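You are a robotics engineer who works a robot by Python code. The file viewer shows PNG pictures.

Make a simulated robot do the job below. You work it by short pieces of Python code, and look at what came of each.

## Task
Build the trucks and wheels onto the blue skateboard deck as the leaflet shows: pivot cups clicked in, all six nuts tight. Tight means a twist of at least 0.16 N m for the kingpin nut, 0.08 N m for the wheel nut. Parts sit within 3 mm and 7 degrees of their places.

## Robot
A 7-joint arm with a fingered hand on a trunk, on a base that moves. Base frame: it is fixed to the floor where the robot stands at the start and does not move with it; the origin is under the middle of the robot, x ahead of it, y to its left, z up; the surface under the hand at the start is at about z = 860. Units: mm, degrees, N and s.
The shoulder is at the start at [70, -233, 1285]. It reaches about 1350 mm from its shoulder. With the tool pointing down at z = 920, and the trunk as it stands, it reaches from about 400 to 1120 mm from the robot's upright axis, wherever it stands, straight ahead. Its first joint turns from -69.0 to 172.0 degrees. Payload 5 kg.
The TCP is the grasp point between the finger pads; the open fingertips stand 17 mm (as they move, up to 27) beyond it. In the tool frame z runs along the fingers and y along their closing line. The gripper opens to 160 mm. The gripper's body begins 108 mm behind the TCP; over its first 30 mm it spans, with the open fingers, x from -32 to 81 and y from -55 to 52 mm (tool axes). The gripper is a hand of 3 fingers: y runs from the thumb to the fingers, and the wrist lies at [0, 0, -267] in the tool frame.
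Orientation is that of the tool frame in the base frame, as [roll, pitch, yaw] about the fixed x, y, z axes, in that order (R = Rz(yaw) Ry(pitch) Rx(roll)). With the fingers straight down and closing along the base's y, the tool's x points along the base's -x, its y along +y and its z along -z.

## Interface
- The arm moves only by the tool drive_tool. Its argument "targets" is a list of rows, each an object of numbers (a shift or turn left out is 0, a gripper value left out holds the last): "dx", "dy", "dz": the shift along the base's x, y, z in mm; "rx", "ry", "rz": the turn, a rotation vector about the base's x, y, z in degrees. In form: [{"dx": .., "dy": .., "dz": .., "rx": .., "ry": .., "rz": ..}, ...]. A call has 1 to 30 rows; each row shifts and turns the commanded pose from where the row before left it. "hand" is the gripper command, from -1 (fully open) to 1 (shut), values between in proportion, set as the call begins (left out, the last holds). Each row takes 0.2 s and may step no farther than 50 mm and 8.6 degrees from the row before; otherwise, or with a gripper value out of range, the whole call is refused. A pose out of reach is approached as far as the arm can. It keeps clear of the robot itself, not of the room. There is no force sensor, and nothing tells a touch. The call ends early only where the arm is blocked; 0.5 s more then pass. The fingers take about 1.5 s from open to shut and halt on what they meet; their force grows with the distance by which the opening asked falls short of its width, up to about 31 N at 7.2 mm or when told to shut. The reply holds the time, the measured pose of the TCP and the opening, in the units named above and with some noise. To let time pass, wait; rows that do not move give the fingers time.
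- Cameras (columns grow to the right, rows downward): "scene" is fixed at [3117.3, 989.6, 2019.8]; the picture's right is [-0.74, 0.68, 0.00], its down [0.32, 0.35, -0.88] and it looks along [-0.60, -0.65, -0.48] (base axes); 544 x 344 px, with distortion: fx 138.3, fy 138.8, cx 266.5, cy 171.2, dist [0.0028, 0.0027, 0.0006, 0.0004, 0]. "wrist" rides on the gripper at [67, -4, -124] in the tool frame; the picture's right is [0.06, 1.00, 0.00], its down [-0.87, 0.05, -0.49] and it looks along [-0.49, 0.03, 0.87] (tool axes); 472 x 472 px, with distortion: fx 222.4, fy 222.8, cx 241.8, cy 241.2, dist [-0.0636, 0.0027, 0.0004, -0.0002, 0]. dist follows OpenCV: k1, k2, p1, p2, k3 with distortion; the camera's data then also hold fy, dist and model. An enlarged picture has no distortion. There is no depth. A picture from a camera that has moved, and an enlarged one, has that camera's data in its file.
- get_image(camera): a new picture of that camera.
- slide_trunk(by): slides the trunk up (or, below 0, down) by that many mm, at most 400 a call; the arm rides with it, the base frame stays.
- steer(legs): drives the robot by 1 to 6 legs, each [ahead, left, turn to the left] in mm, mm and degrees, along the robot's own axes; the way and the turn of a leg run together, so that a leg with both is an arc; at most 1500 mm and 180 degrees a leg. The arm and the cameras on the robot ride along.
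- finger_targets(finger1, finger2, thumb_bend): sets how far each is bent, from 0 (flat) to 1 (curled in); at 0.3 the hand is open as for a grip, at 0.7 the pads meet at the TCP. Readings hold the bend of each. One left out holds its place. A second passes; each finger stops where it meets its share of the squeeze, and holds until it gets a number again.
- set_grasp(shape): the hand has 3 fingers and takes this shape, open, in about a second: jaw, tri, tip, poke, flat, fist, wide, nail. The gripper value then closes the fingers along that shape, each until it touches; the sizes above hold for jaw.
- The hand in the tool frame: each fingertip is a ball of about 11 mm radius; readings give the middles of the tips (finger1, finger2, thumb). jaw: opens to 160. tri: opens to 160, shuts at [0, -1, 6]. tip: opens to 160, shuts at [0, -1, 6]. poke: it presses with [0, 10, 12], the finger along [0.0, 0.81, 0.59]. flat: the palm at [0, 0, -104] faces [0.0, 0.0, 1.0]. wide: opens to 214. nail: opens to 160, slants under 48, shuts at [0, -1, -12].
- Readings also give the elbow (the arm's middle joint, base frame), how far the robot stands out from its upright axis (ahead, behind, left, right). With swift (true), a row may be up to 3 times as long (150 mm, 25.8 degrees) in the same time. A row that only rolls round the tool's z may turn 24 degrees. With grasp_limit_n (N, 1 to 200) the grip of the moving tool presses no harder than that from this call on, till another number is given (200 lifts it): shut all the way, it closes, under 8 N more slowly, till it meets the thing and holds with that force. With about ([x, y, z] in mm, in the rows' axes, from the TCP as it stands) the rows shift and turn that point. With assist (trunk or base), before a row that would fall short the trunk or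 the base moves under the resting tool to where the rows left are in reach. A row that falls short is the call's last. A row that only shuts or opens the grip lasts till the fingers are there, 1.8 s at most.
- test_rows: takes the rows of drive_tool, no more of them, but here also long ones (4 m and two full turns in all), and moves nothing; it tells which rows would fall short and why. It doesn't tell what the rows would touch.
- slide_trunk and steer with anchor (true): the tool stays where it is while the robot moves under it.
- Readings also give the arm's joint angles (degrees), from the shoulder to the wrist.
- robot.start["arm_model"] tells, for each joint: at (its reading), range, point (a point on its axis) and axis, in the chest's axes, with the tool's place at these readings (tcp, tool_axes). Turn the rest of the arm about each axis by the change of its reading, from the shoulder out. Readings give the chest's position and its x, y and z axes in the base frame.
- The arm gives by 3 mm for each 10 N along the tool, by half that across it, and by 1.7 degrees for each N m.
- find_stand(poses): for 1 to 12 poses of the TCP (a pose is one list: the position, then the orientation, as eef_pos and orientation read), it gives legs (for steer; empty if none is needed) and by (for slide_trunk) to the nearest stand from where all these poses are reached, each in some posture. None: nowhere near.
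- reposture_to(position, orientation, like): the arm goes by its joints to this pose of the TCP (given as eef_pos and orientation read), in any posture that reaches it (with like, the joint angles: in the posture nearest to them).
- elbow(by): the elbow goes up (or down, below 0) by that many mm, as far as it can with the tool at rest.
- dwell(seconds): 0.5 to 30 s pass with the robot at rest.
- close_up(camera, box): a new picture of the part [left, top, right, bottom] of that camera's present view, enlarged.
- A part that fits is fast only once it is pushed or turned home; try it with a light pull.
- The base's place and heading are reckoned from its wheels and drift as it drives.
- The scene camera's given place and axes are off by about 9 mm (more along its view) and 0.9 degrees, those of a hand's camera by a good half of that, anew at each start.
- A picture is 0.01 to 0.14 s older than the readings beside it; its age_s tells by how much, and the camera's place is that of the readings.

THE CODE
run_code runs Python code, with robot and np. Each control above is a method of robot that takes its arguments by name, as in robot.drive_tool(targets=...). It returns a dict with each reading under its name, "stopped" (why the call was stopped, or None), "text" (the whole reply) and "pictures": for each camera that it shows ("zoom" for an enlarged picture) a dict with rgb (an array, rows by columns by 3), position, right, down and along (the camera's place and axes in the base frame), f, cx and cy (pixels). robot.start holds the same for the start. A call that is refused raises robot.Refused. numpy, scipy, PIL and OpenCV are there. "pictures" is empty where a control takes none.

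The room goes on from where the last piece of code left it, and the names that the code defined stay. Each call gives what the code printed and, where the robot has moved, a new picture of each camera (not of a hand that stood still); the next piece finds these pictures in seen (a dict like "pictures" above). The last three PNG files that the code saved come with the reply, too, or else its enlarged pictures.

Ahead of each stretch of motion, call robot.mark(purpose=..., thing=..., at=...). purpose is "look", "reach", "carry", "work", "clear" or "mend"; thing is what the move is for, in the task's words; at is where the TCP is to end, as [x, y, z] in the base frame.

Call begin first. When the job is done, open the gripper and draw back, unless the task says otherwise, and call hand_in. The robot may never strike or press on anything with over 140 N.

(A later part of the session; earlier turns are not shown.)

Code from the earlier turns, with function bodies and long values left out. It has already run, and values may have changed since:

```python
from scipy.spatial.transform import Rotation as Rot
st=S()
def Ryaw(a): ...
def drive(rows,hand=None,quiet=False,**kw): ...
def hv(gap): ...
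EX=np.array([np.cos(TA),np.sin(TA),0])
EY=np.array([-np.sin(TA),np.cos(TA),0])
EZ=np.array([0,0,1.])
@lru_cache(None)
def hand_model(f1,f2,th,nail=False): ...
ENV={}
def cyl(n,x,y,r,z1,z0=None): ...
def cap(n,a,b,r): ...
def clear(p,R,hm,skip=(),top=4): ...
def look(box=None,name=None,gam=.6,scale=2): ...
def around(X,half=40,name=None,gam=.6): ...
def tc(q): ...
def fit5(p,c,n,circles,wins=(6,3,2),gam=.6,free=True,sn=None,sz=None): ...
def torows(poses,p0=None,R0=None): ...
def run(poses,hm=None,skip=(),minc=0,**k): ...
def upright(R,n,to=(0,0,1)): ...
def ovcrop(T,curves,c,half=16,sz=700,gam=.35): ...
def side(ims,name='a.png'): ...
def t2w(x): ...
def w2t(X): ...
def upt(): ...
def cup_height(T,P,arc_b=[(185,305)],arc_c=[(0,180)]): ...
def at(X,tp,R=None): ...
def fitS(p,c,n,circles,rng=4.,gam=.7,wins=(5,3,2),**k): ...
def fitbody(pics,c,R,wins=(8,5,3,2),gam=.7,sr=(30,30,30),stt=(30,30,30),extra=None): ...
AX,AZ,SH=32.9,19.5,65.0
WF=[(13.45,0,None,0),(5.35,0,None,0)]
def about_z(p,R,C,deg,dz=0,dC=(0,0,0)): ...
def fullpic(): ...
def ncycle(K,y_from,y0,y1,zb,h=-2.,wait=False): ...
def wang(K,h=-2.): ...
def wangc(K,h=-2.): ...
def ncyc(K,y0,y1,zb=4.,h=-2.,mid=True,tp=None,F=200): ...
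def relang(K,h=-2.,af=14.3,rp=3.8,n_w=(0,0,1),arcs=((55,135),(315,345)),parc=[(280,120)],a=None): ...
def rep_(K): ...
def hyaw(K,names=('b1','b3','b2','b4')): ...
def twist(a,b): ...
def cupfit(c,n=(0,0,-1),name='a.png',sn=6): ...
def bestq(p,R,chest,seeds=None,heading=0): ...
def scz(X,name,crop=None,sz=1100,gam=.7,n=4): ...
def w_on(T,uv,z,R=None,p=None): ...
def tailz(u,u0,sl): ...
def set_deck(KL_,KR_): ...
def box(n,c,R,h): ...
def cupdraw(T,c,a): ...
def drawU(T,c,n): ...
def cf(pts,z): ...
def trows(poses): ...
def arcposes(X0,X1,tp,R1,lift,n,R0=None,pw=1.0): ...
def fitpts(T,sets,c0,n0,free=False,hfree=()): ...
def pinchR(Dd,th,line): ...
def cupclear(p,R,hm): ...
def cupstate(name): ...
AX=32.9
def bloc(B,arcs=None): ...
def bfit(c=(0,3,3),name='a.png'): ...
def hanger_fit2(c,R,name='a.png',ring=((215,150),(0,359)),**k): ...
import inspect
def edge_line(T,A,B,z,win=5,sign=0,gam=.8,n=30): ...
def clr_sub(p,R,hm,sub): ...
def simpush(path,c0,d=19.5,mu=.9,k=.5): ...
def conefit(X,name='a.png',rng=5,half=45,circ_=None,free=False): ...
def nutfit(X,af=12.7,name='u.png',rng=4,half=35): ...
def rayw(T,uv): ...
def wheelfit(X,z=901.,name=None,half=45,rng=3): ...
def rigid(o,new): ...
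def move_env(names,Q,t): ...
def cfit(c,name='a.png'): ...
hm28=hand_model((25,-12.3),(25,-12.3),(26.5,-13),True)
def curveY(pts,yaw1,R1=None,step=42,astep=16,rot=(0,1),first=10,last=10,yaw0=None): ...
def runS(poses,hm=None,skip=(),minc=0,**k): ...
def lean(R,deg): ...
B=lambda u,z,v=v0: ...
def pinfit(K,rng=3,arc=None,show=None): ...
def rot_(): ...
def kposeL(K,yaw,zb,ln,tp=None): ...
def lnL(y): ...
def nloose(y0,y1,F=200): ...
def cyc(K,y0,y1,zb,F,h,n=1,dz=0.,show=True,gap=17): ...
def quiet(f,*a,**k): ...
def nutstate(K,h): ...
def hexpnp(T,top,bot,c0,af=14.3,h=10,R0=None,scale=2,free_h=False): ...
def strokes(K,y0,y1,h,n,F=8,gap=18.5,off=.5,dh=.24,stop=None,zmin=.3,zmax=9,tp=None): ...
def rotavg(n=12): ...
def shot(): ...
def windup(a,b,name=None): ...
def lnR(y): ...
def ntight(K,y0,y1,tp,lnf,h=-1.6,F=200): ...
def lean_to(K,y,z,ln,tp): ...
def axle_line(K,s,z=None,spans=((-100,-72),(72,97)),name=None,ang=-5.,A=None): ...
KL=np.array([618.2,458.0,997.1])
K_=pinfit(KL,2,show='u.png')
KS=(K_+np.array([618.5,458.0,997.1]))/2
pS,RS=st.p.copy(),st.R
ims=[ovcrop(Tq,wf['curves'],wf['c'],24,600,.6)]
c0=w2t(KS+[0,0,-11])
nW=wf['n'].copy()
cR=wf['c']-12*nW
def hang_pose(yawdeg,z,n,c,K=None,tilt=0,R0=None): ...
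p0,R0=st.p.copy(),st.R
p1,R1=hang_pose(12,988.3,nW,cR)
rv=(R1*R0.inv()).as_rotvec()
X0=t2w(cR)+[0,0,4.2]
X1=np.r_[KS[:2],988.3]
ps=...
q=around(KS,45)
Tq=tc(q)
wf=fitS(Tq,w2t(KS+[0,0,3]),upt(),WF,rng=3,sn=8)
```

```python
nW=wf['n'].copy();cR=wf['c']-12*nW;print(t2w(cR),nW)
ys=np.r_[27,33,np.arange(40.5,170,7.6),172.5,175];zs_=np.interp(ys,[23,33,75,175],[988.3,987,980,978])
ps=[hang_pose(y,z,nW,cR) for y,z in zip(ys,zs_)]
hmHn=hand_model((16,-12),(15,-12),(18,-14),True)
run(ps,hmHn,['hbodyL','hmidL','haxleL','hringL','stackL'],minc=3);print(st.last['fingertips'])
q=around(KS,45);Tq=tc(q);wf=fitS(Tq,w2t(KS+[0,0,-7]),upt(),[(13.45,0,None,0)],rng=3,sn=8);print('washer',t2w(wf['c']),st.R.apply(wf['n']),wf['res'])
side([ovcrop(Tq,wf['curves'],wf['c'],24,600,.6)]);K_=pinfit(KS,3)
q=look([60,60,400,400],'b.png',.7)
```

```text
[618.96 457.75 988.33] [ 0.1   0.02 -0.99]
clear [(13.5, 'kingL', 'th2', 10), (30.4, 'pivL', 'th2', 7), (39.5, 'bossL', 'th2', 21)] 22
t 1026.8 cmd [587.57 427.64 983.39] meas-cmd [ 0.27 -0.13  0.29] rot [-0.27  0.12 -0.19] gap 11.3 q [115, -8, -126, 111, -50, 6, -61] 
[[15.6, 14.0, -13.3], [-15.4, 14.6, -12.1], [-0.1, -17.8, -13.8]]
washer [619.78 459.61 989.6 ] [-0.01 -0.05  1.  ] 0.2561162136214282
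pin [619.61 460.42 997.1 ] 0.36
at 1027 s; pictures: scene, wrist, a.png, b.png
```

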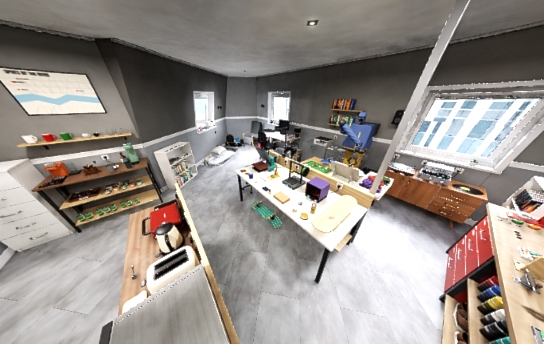

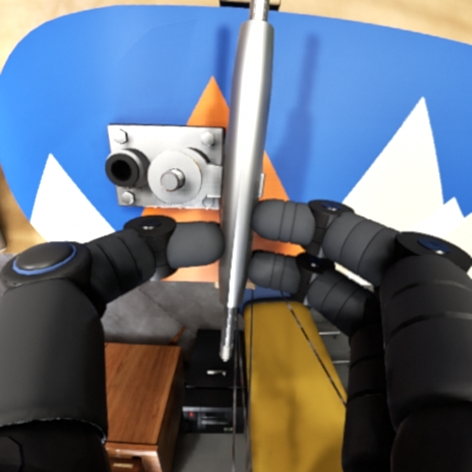

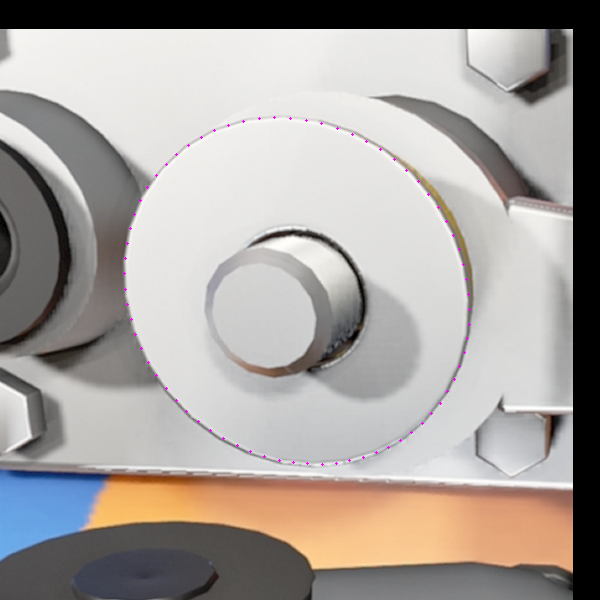

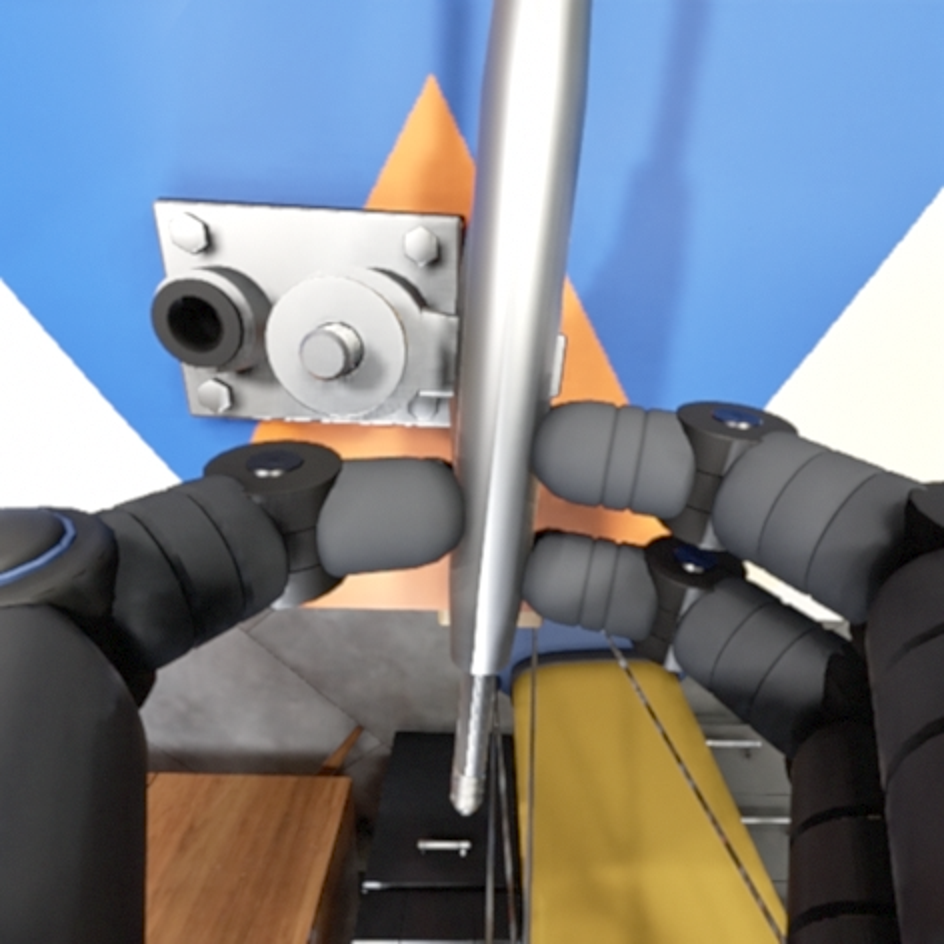

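```python
nW=wf['n'].copy();cR=wf['c']-12*nW;KS=np.array([619.6,460.0,997.1]);cM=cR-3*nW
def tilt_pose(th,dz=0,yaw=175):
    t=np.radians(th);nw=EZ*np.cos(t)-EY*np.sin(t);R_=upright(Ryaw(yaw),nW,nw)
    return (at(np.r_[KS[:2],967.3+12.5*np.tan(t)+3/np.cos(t)+dz],cM,R_),R_)
run([tilt_pose(t,dz) for t,dz in((2,3),(5,1),(9,.3),(13,0),(16,0))],hmHn,['hbodyL','hmidL','haxleL','hringL','stackL'],minc=3);print(st.last['fingertips'])
q=look([110,110,300,300],'a.png',.7);scz(KL+[0,-10,-20],'b.png',crop=110)
```

```text
clear [(14.2, 'kingL', 'th2', 1), (34.6, 'deck', 'f22', 4), (35.5, 'plateL', 'th2', 4)] 5
t 1028.0 cmd [586.68 426.67 974.84] meas-cmd [ 0.01 -0.12  1.11] rot [-0.15 -0.11 -0.56] gap 6.6 q [112, 1, -126, 116, -41, -5, -63] 
[[14.7, 14.0, -12.3], [-14.8, 13.4, -12.2], [-1.1, -16.2, -12.4]]
at 1028 s; pictures: scene, wrist, a.png, b.png
```

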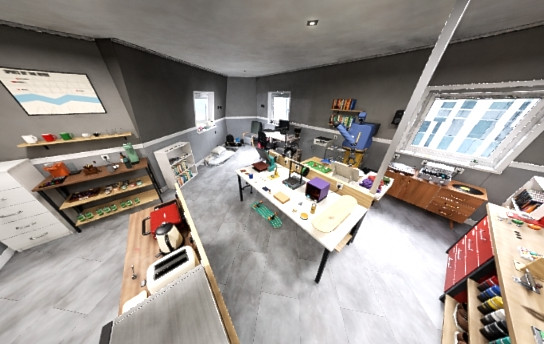

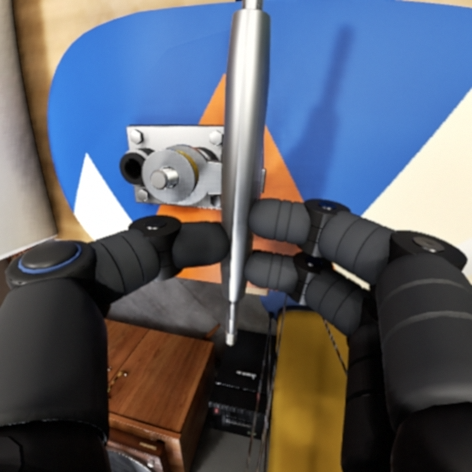

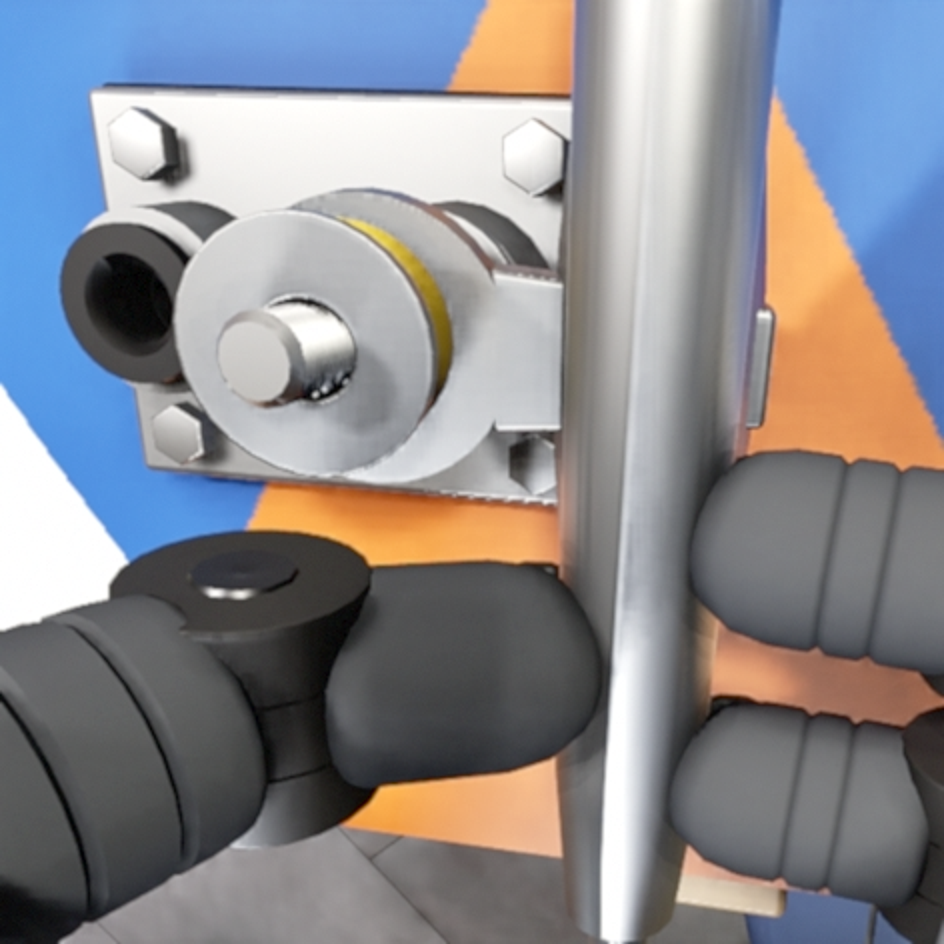

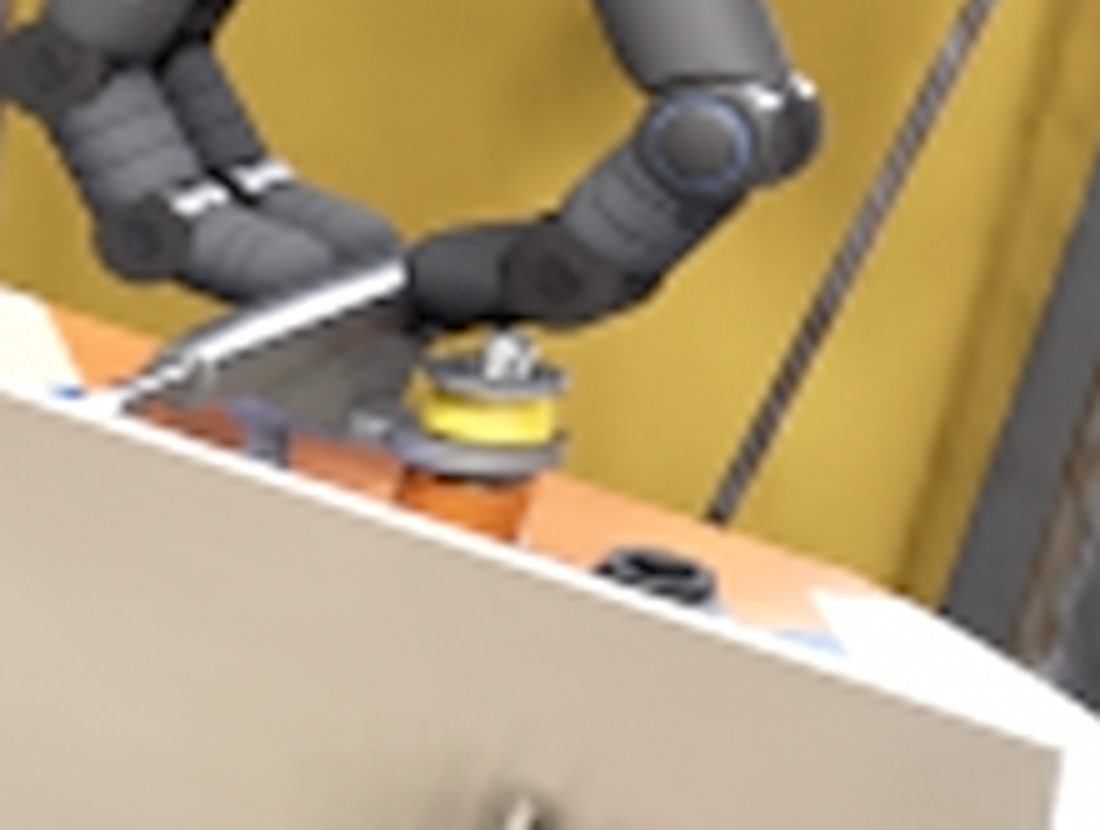

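```python
robot.mark(purpose='clear',thing='hanger',at=[float(x) for x in st.p+[0,0,35]])
drive([dict(dz=0)],hand=hv(30),quiet=True);print(st.last['fingertips'])
q=look([110,110,300,300],'a.png',.7);scz(KL+[0,-10,-20],'b.png',crop=110)
```

```text
[[15.2, 25.4, -12.3], [-15.0, 25.4, -11.3], [-0.3, -27.5, -12.8]]
at 1029 s; pictures: scene, wrist, a.png, b.png
```

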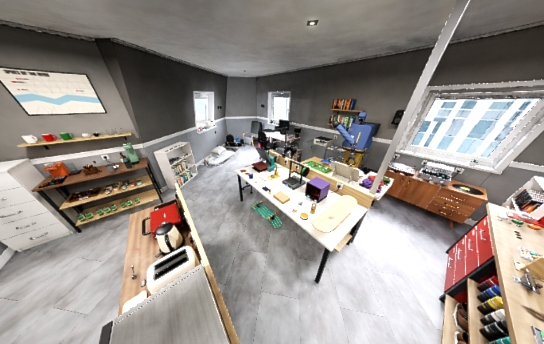

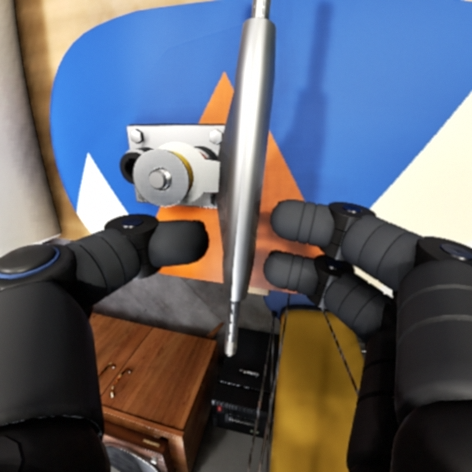

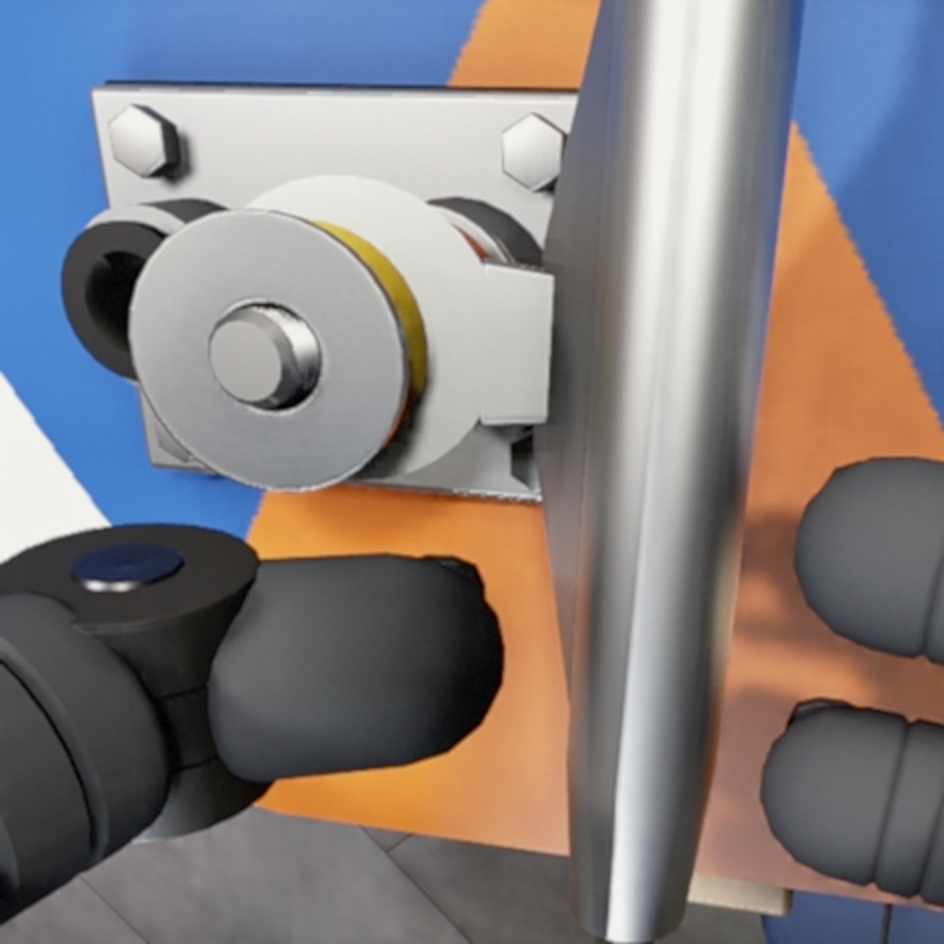

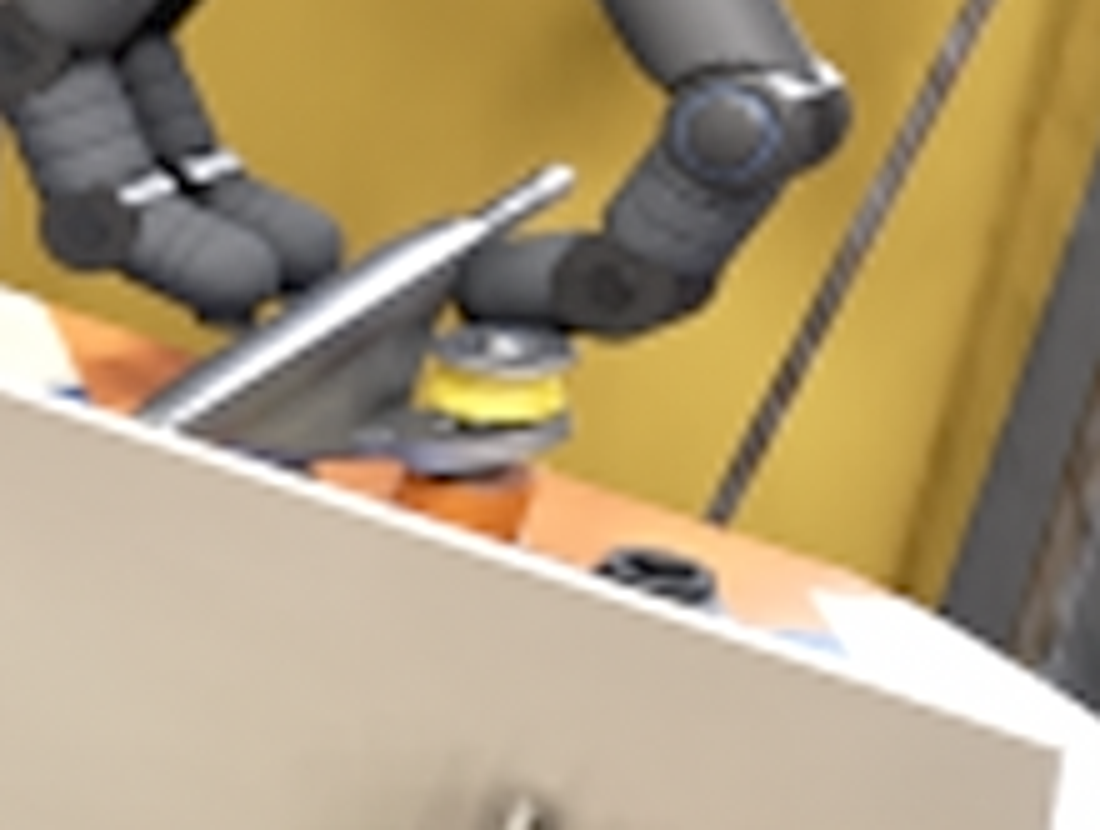

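```python
ENVL={k:ENV[k] for k in('hbodyL','hmidL','haxleL','hringL','stackL','kingL')}
A_=KS-39*EY+[0,0,-14];cap('hbodyL',A_-30*EX,A_+30*EX,9);cap('hmidL',A_-58*EX,A_+58*EX,8);cap('haxleL',A_-108*EX,A_+108*EX,4)
ENV['hringL']=('cyl',KS[:2],16.5,968,981);cyl('stackL',*KS[:2],13.5,994,940);cyl('kingL',*KS[:2],4.8,997.1,940)
PL=KS+41.2*EY;PL[2]=955.6;cyl('pivL',*PL[:2],12.5,955.6,940)
Rq=Ryaw(72);hm22=hand_model((22,-12),(22,-12),(24,-13),True)
for z in(954,958,969): print(z,clear(np.r_[PL[:2],z],Rq,hm22,['pivL'],2),clear(np.r_[PL[:2],z],Rq,hand_model((10,-12),(10,-12),(18,-13),True),['pivL'],2))
robot.mark(purpose='reach',thing='pivot cup',at=[float(PL[0]),float(PL[1]),954.])
ps=curveY([st.p+st.R.apply([0,0,-22]),st.p+[8,15,48],np.r_[PL[:2]+[0,3],1012],np.r_[PL[:2]+[0,2],985]],72,Rq,rot=(.2,.8),first=7,last=8,astep=14,yaw0=175)
runS(ps,hm28,minc=1,hand=hv(23));print(st.last['fingertips'])
q=around(PL,40);T=tc(q);g,f=cup_height(T,PL,arc_b=[(215,315)],arc_c=None)
```

```text
954 [(9.0, 'plateL', 'f12'), (12.7, 'hringL', 'f12')] [(4.3, 'hringL', 'f12'), (7.2, 'stackL', 'f12')]
958 [(12.6, 'hringL', 'f12'), (13.0, 'plateL', 'f12')] [(4.2, 'hringL', 'f12'), (7.2, 'stackL', 'f12')]
969 [(12.6, 'hringL', 'f12'), (15.6, 'stackL', 'f12')] [(4.2, 'hringL', 'f12'), (7.2, 'stackL', 'f12')]
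clear [(5.8, 'hmidL', 'f22', 0), (6.1, 'hbodyL', 'f12', 0), (9.0, 'stackL', 'th2', 0)] 11
t 1032.1 cmd [623.19 503.04 985.  ] meas-cmd [ 0.59  0.57 -0.24] rot [-0.05  0.63 -0.41] gap 23.1 q [104, -6, -114, 96, -63, 11, 30] 
[[14.9, 22.1, -12.0], [-14.3, 21.6, -11.0], [-0.6, -24.2, -13.2]]
boss [621.87 501.07 955.6 ] 0.04 cup [620.96 498.1  971.09] 0.64 height if coaxial 7.95
at 1032 s; pictures: scene, wrist, a.png
```

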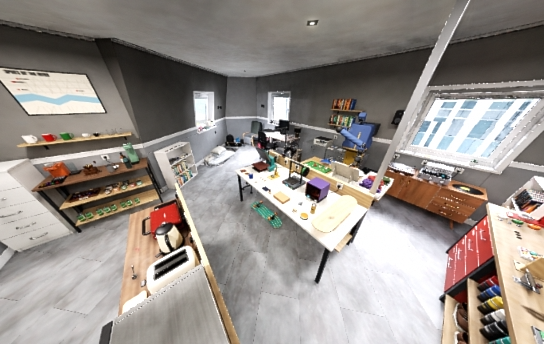

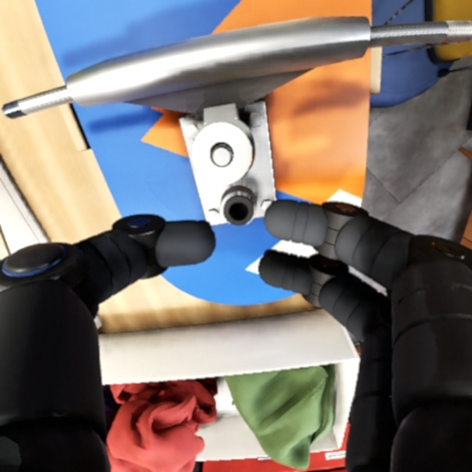

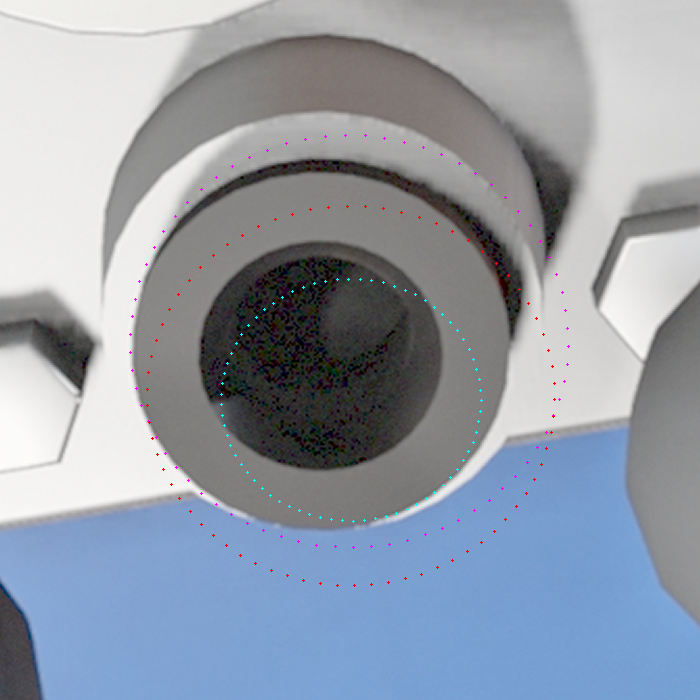

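```python
P1=t2w(g['c'])+st.R.apply([1.6,-1.5,0])
g=fit5(T,w2t(P1),upt(),[(12.5,0,[(185,330)],0)],free=False,wins=(8,4,2),sz=.02)
f=fitS(T,g['c']+3*upt(),upt(),[(10.5,0,[(0,180)],0),(6.7,0,None,0)],free=False,gam=.5,rng=2,sz=.02)
o=T['position'];d=f['c']-o;s=np.linalg.lstsq(np.c_[d,-upt()],g['c']-o,rcond=None)[0]
print(t2w(g['c']),t2w(f['c']),g['res'],f['res'],'proud',s[1]);side([ovcrop(T,g['curves']+f['curves'],g['c'],18,700,.5)])
f2=fitS(T,f['c'],upt(),[(10.5,0,[(0,180)],0),(6.7,0,None,0)],free=False,gam=.5,rng=1);print('by size',t2w(f2['c']))
K_=pinfit(KS,3)
```

```text
[623.06 499.42 955.6 ] [623.05 499.26 960.55] 0.11651923832966149 0.2821392782896329 proud 4.538725988127034
by size [623.05 499.26 960.56]
pin [619.91 458.51 997.1 ] 0.26
at 1032 s; pictures: a.png
```

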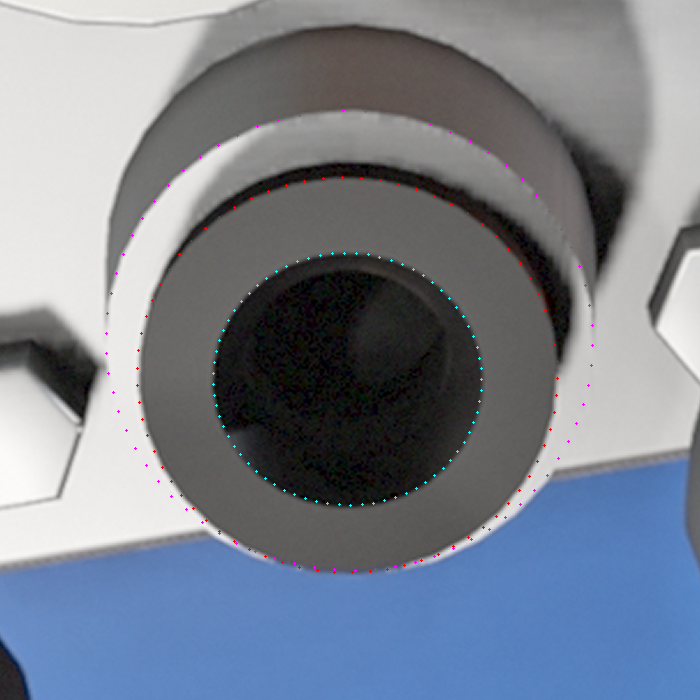

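```python
PL=np.array([623.05,499.35,955.8]);pG=at(np.r_[PL[:2],955.3],[0,-2.,0],Rq)
run([(pG+[0,0,z],Rq) for z in(18,7,2,0)],hm22,['pivL'],minc=2)
robot.mark(purpose='work',thing='pivot cup',at=[float(x) for x in pG+[0,0,4]])
drive([dict(dz=0)],hand=hv(2),grasp_limit_n=3,quiet=True);print(st.last['fingertips'])
def cupfit(c,name='a.png'):
    q=around(t2w(c),35);T=tc(q);f=fitS(T,np.array(c,float),upt(),[(6.7,0,[(30,330)],0),(10.5,0,[(225,285),(60,120)],0)],free=False,gam=.5,rng=2.5);print('cup tool',f['c'],'world',t2w(f['c']),round(f['res'],2))
    im=ovcrop(T,f['curves'],f['c'],18,600,.5)
    if name: side([im],name)
    return f,im
f,im0=cupfit(w2t(np.r_[PL[:2],960.5]),None)
run([(pG+[0,0,z],Rq) for z in(2,4.5)]);print(st.last['fingertips'])
f,im1=cupfit(f['c'],None);side([im0,im1])
```

```text
clear [(10.3, 'plateL', 'f12', 3), (12.9, 'hringL', 'f12', 1), (15.9, 'stackL', 'f12', 0)] 4
t 1033.1 cmd [621.15 499.97 955.3 ] meas-cmd [ 0.33 -0.82  0.11] rot [-0.02  0.59 -0.15] gap 23.1 q [102, -7, -116, 96, -62, 9, 30] 
[[14.9, 10.3, -12.0], [-14.9, 10.4, -11.0], [-0.7, -18.5, -12.5]]
cup tool [ 2.18 -2.2  -7.29] world [622.56 497.21 962.59] 0.59
t 1035.2 cmd [621.15 499.97 959.8 ] meas-cmd [2.61 0.35 0.21] rot [ 0.04  0.44 -0.3 ] gap 4.3 q [102, -6, -116, 96, -62, 9, 30] 
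[[14.4, 10.0, -10.9], [-14.9, 10.4, -11.0], [-0.7, -18.5, -12.5]]
cup tool [ 1.97 -2.05 -6.31] world [622.49 497.46 966.11] 0.34
at 1035 s; pictures: scene, wrist, a.png
```

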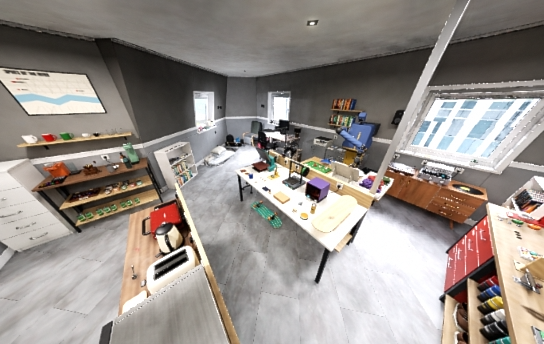

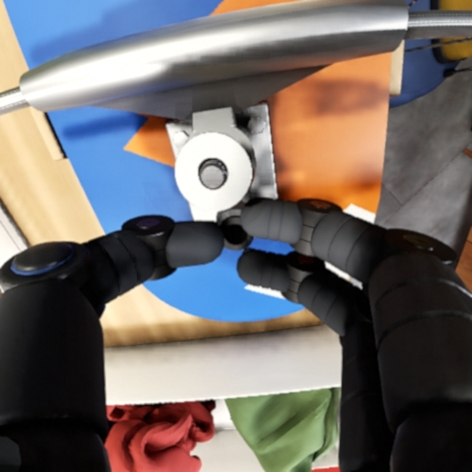

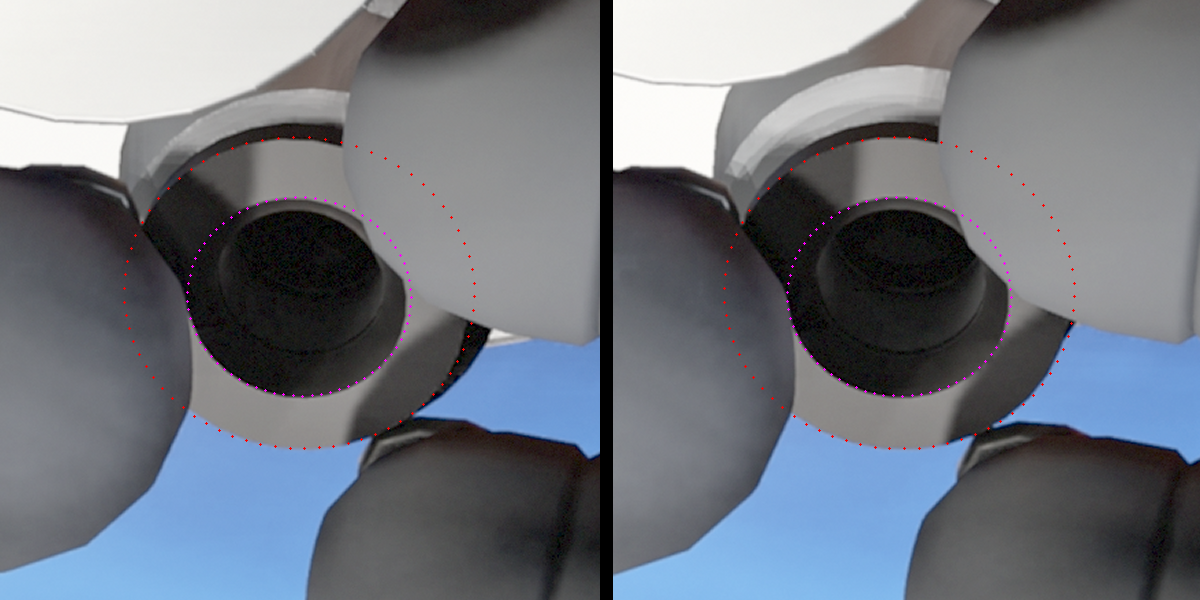

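```python
robot.mark(purpose='work',thing='pivot cup',at=[float(x) for x in pG])
run([(pG+[0,0,z],Rq) for z in(9,15.5)]);print(st.last['fingertips'])
f,im1=cupfit(f['c'],None)
q=around(PL,35);T=tc(q);g=fit5(T,w2t(PL),upt(),[(12.5,0,[(200,300)],0)],free=False,wins=(8,4,2),sz=.02);print('boss',t2w(g['c']),g['res'])
side([im1,ovcrop(T,g['curves'],g['c'],18,600,.6)])
hmSh=hand_model((4,-15),(4,-14.5),(4.5,-16.3),True)
for yaw in(55,62,72,80):
    R_=Ryaw(yaw);print(yaw,[clear(np.r_[PL[:2]+o*EY[:2],953],R_,hmSh,['pivL'],1) for o in(0,2)])
scz(PL,'b.png',crop=80)
```

```text
t 1036.0 cmd [621.15 499.97 970.8 ] meas-cmd [0.88 0.16 0.42] rot [-0.02  0.52 -0.17] gap 4.1 q [102, -6, -115, 96, -63, 10, 30] 
[[14.4, 10.0, -10.9], [-14.9, 10.4, -11.0], [-0.7, -18.5, -12.5]]
cup tool [ 2.01 -2.12 -6.07] world [622.54 497.4  976.87] 0.3
boss [623.16 499.34 955.8 ] 0.14376709215620162
55 [[(3.0, 'hringL', 'f12')], [(4.9, 'hringL', 'f12')]]
62 [[(1.4, 'hringL', 'f12')], [(3.3, 'hringL', 'f12')]]
72 [[(-0.7, 'hringL', 'f12')], [(1.2, 'hringL', 'f12')]]
80 [[(-2.0, 'hringL', 'f12')], [(-0.1, 'hringL', 'f12')]]
at 1036 s; pictures: scene, wrist, a.png, b.png
```

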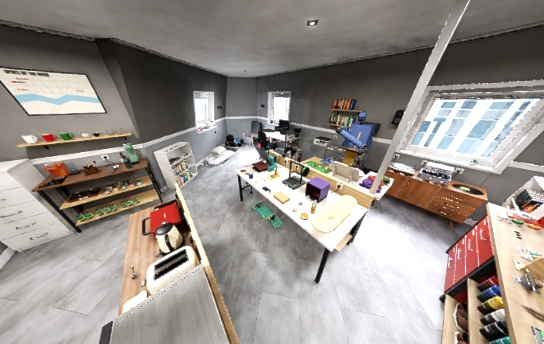

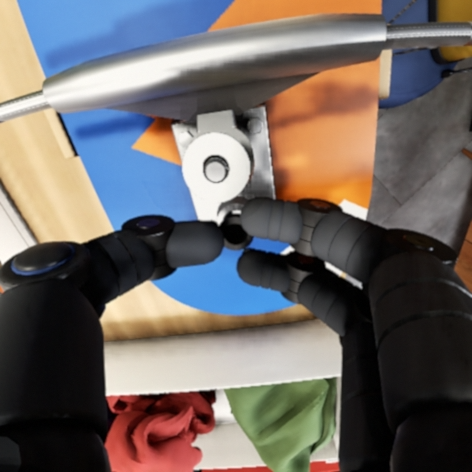

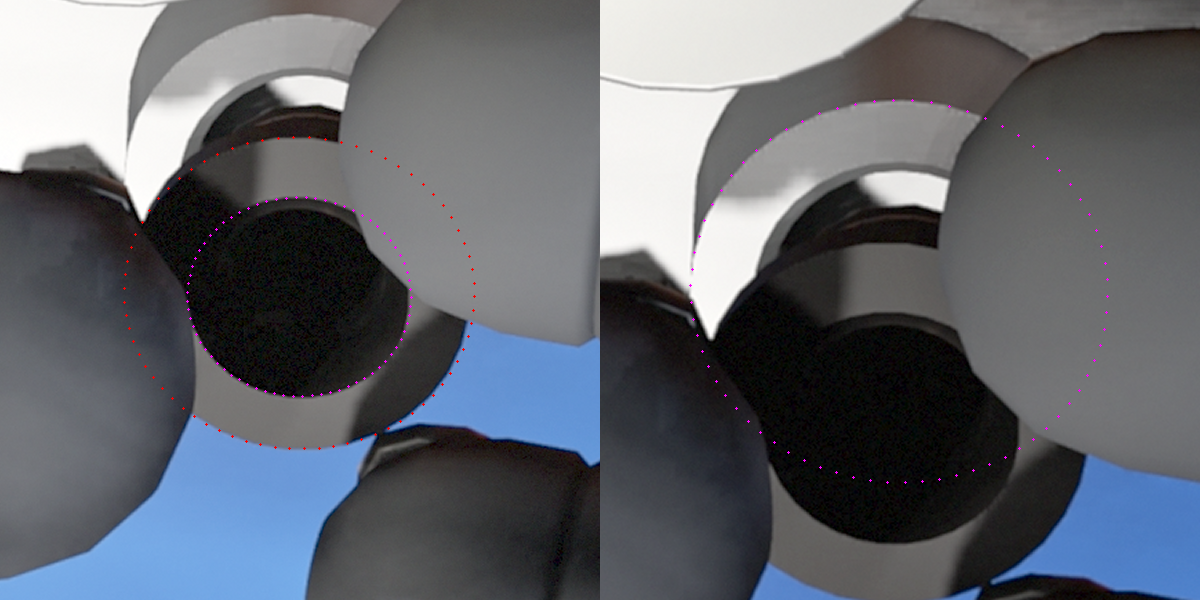

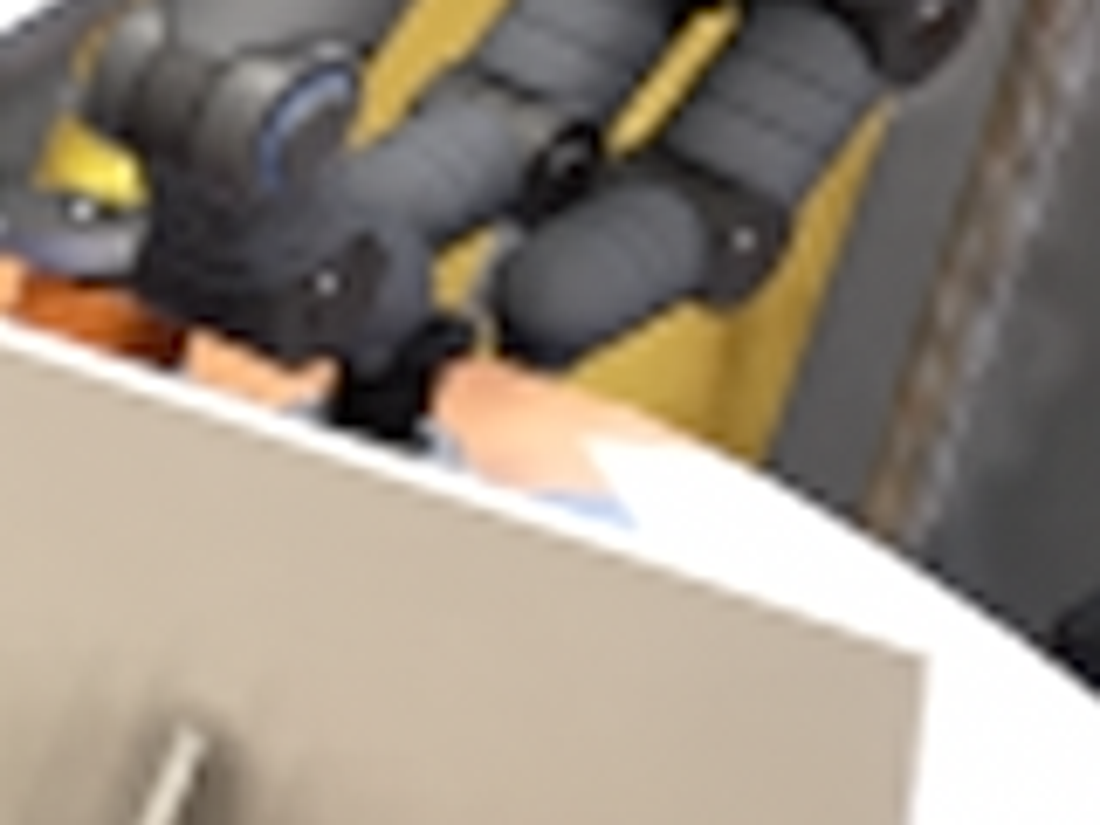

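```python
run([(pG+[0,0,z],Rq) for z in(10,5,1.5,0)]);print(st.last['fingertips'])
f,im0=cupfit(f['c'],None)
Rq2=Ryaw(60);pP=np.r_[PL[:2]+1.0*EY[:2],961.5]
drive([dict(dz=0)],hand=hv(14),grasp_limit_n=30,quiet=True)
drive(torows([(pG+[0,0,4],Ryaw(70)),((pG+pP)/2+[0,0,4],Ryaw(65)),(pP,Rq2)]),quiet=True)
f,im1=cupfit(w2t(np.r_[PL[:2],960.3]),None);side([im0,im1])
assert abs(t2w(f['c'])[2]-960.5)<2.5
drive([dict(dz=0)],hand=1,grasp_limit_n=200,quiet=True);print(st.last['fingertips'])
run([(np.r_[pP[:2],z],Rq2) for z in(956,952,948,945.5)]);print(st.last['fingertips'])
```

```text
t 1037.0 cmd [621.15 499.97 955.3 ] meas-cmd [1.73 0.75 0.69] rot [-0.03  0.61 -0.2 ] gap 4.3 q [102, -7, -116, 96, -62, 9, 30] 
[[14.4, 10.0, -10.9], [-14.9, 10.4, -11.0], [-0.2, -20.8, -12.5]]
cup tool [ 2.49 -2.23 -7.15] world [622.5  496.91 962.45] 0.49
cup tool [ 2.21 -0.47 -0.35] world [622.43 498.2  961.85] 0.19
[[15.4, 4.8, -13.2], [-15.3, 4.8, -13.7], [0.0, -7.0, -15.3]]
t 1042.2 cmd [623.14 500.35 945.5 ] meas-cmd [-0.23  1.49  6.42] rot [0.09 0.35 0.02] gap 0.0 q [100, -6, -115, 95, -64, 8, 41] 
[[15.0, 4.3, -15.1], [-15.1, 2.9, -15.5], [0.2, -3.9, -15.9]]
at 1042 s; pictures: scene, wrist, a.png
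```

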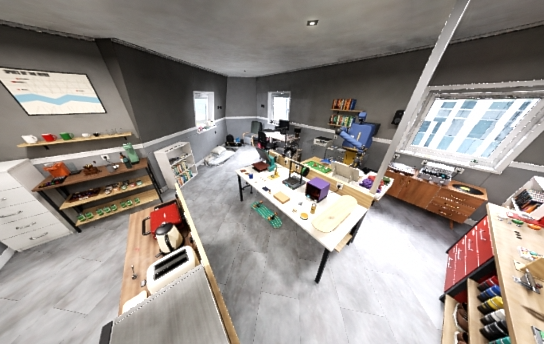

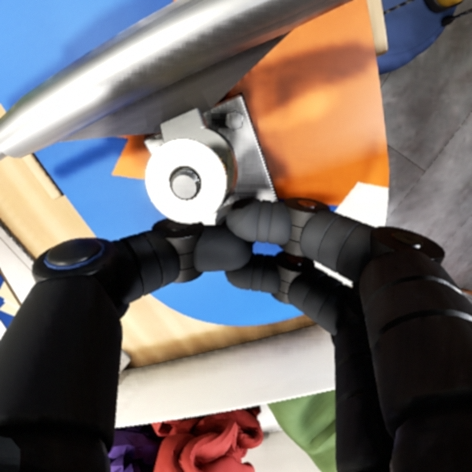

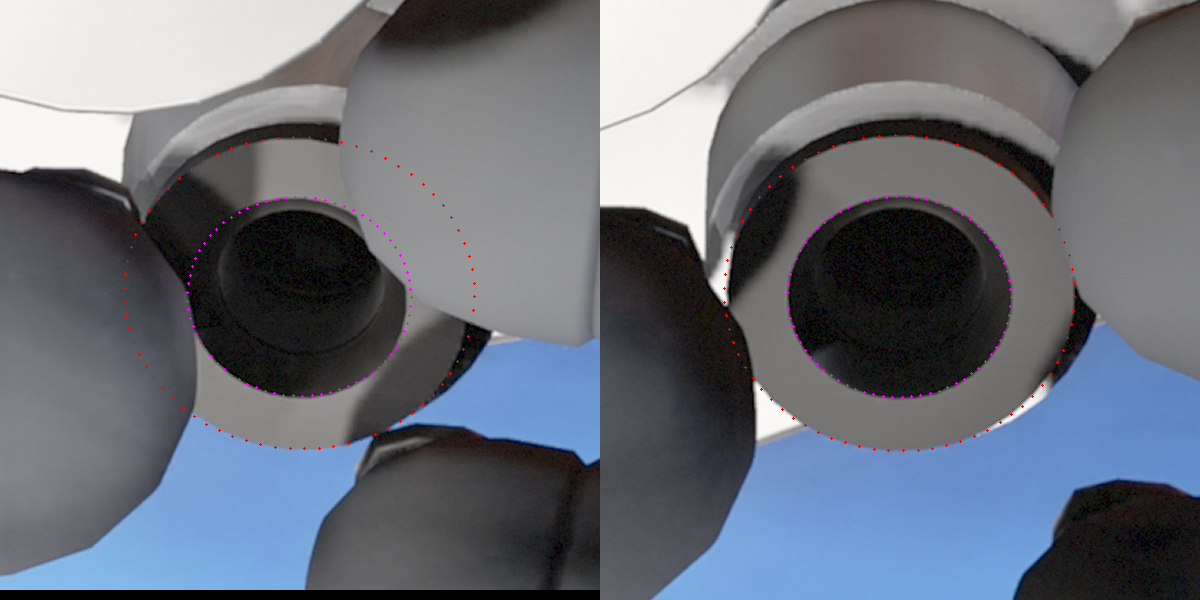

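```python
print([ (round(st.log[i][0][2],1),st.log[i][2]['eef_pos']) for i in(232,233)],st.last['eef_pos'])
run([(np.r_[pP[:2],z],Rq2) for z in(942.5,940,939.5,939.5)]);print(st.last['eef_pos'],st.last['fingertips'])
q=look([0,0,472,472],'b.png',.7,1)
run([(np.r_[pP[:2],z],Rq2) for z in(945,952,959)])
drive([dict(dz=0)],hand=hv(21),quiet=True)
def proud(P,name='a.png',arc=[(200,310)]):
    q=around(P,35);T=tc(q);g=fit5(T,w2t(P),upt(),[(12.5,0,arc,0)],free=False,wins=(8,4,2),sz=.02)
    f=fitS(T,g['c']+3*upt(),upt(),[(10.5,0,[(40,140),(220,300)],0),(6.7,0,None,0)],free=False,gam=.5,rng=2,sz=.02)
    o=T['position'];d=f['c']-o;s=np.linalg.lstsq(np.c_[d,-upt()],g['c']-o,rcond=None)[0]
    print('boss',t2w(g['c']),'cup',t2w(f['c']),round(g['res'],2),round(f['res'],2),'proud %.2f'%s[1]);side([ovcrop(T,g['curves']+f['curves'],g['c'],18,700,.5)],name);return t2w(g['c']),s[1]
P_,h=proud(PL)
```

```text
[(np.float64(946.5), [588.5, 51.6, 952.1]), (np.float64(941.0), [588.5, 52.1, 949.7])] [622.4, 501.5, 950.9]
t 1043.3 cmd [623.14 500.35 939.5 ] meas-cmd [-1.3   0.71 10.98] rot [-0.    0.22  0.07] gap 0.0 q [100, -6, -115, 94, -64, 8, 41] 
[621.8, 501.9, 950.0] [[14.6, 3.5, -15.2], [-14.4, 2.8, -15.8], [-0.1, -4.7, -18.4]]
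t 1044.4 cmd [623.14 500.35 959.  ] meas-cmd [ 0.9   0.85 -0.72] rot [-0.02  0.37 -0.15] gap 0.0 q [100, -6, -114, 95, -64, 8, 41] 
boss [622.58 499.02 955.8 ] cup [622.82 498.05 960.14] 0.77 0.18 proud 2.83
at 1047 s; pictures: scene, wrist, b.png, a.png
```

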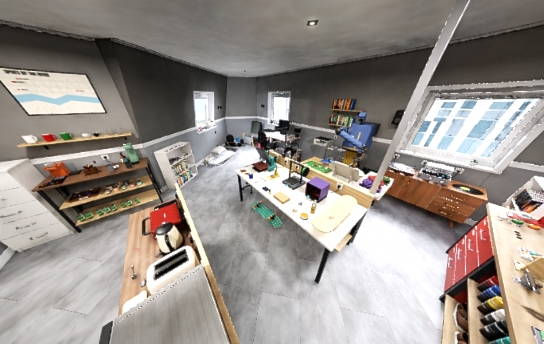

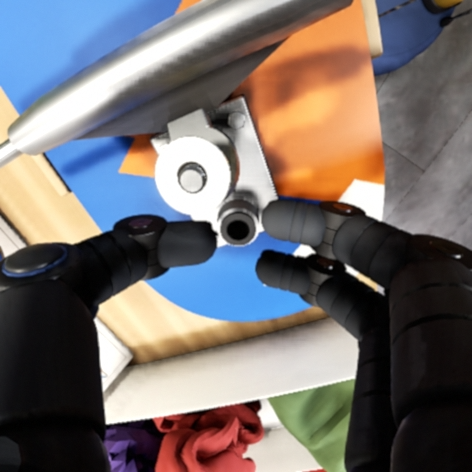

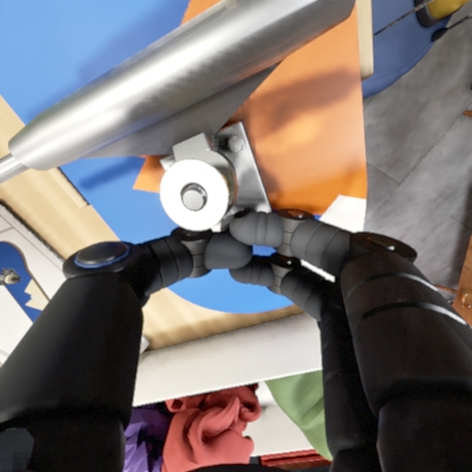

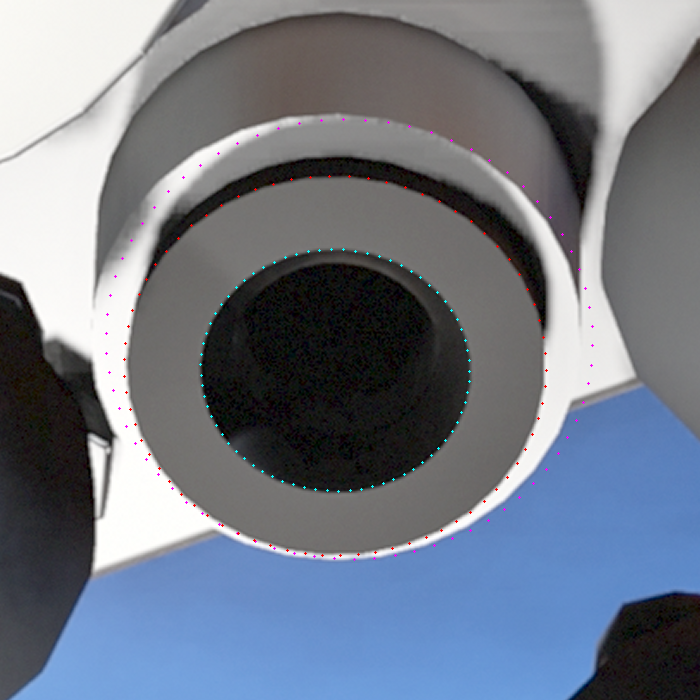

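```python
PL=np.array([623.1,498.7,955.8]);Rq2=Ryaw(60);pG=at(np.r_[PL[:2],954.3],[0,-2.,0],Rq2)
run([(pG+[0,0,z],Rq2) for z in(2,0)])
drive([dict(dz=0)],hand=hv(2),grasp_limit_n=3,quiet=True);print(st.last['fingertips'])
f,im0=cupfit(w2t(np.r_[PL[:2],959.5]),None)
run([(pG+[0,0,z],Rq2) for z in(2,4.5)]);print(st.last['fingertips'])
f,im1=cupfit(w2t(np.r_[PL[:2],960]),None);side([im0,im1])
```

```text
t 1047.4 cmd [621.37 499.7  954.3 ] meas-cmd [ 0.4   0.79 -0.38] rot [-0.04  0.47 -0.1 ] gap 20.4 q [100, -6, -115, 95, -64, 8, 41] 
[[14.5, 9.4, -12.2], [-14.7, 12.0, -10.3], [0.0, -20.4, -13.7]]
cup tool [ 0.86 -2.01 -5.2 ] world [622.68 497.95 959.5 ] 0.21
t 1049.8 cmd [621.37 499.7  958.8 ] meas-cmd [ 1.37 -1.11 -0.16] rot [-0.11  0.47 -0.17] gap 1.3 q [100, -6, -114, 96, -64, 8, 41] 
[[14.7, 8.1, -12.7], [-15.7, 6.3, -12.2], [-0.7, -15.4, -13.9]]
cup tool [-0.41 -1.1  -0.41] world [622.52 499.5  959.21] 0.85
at 1050 s; pictures: scene, wrist, a.png
```

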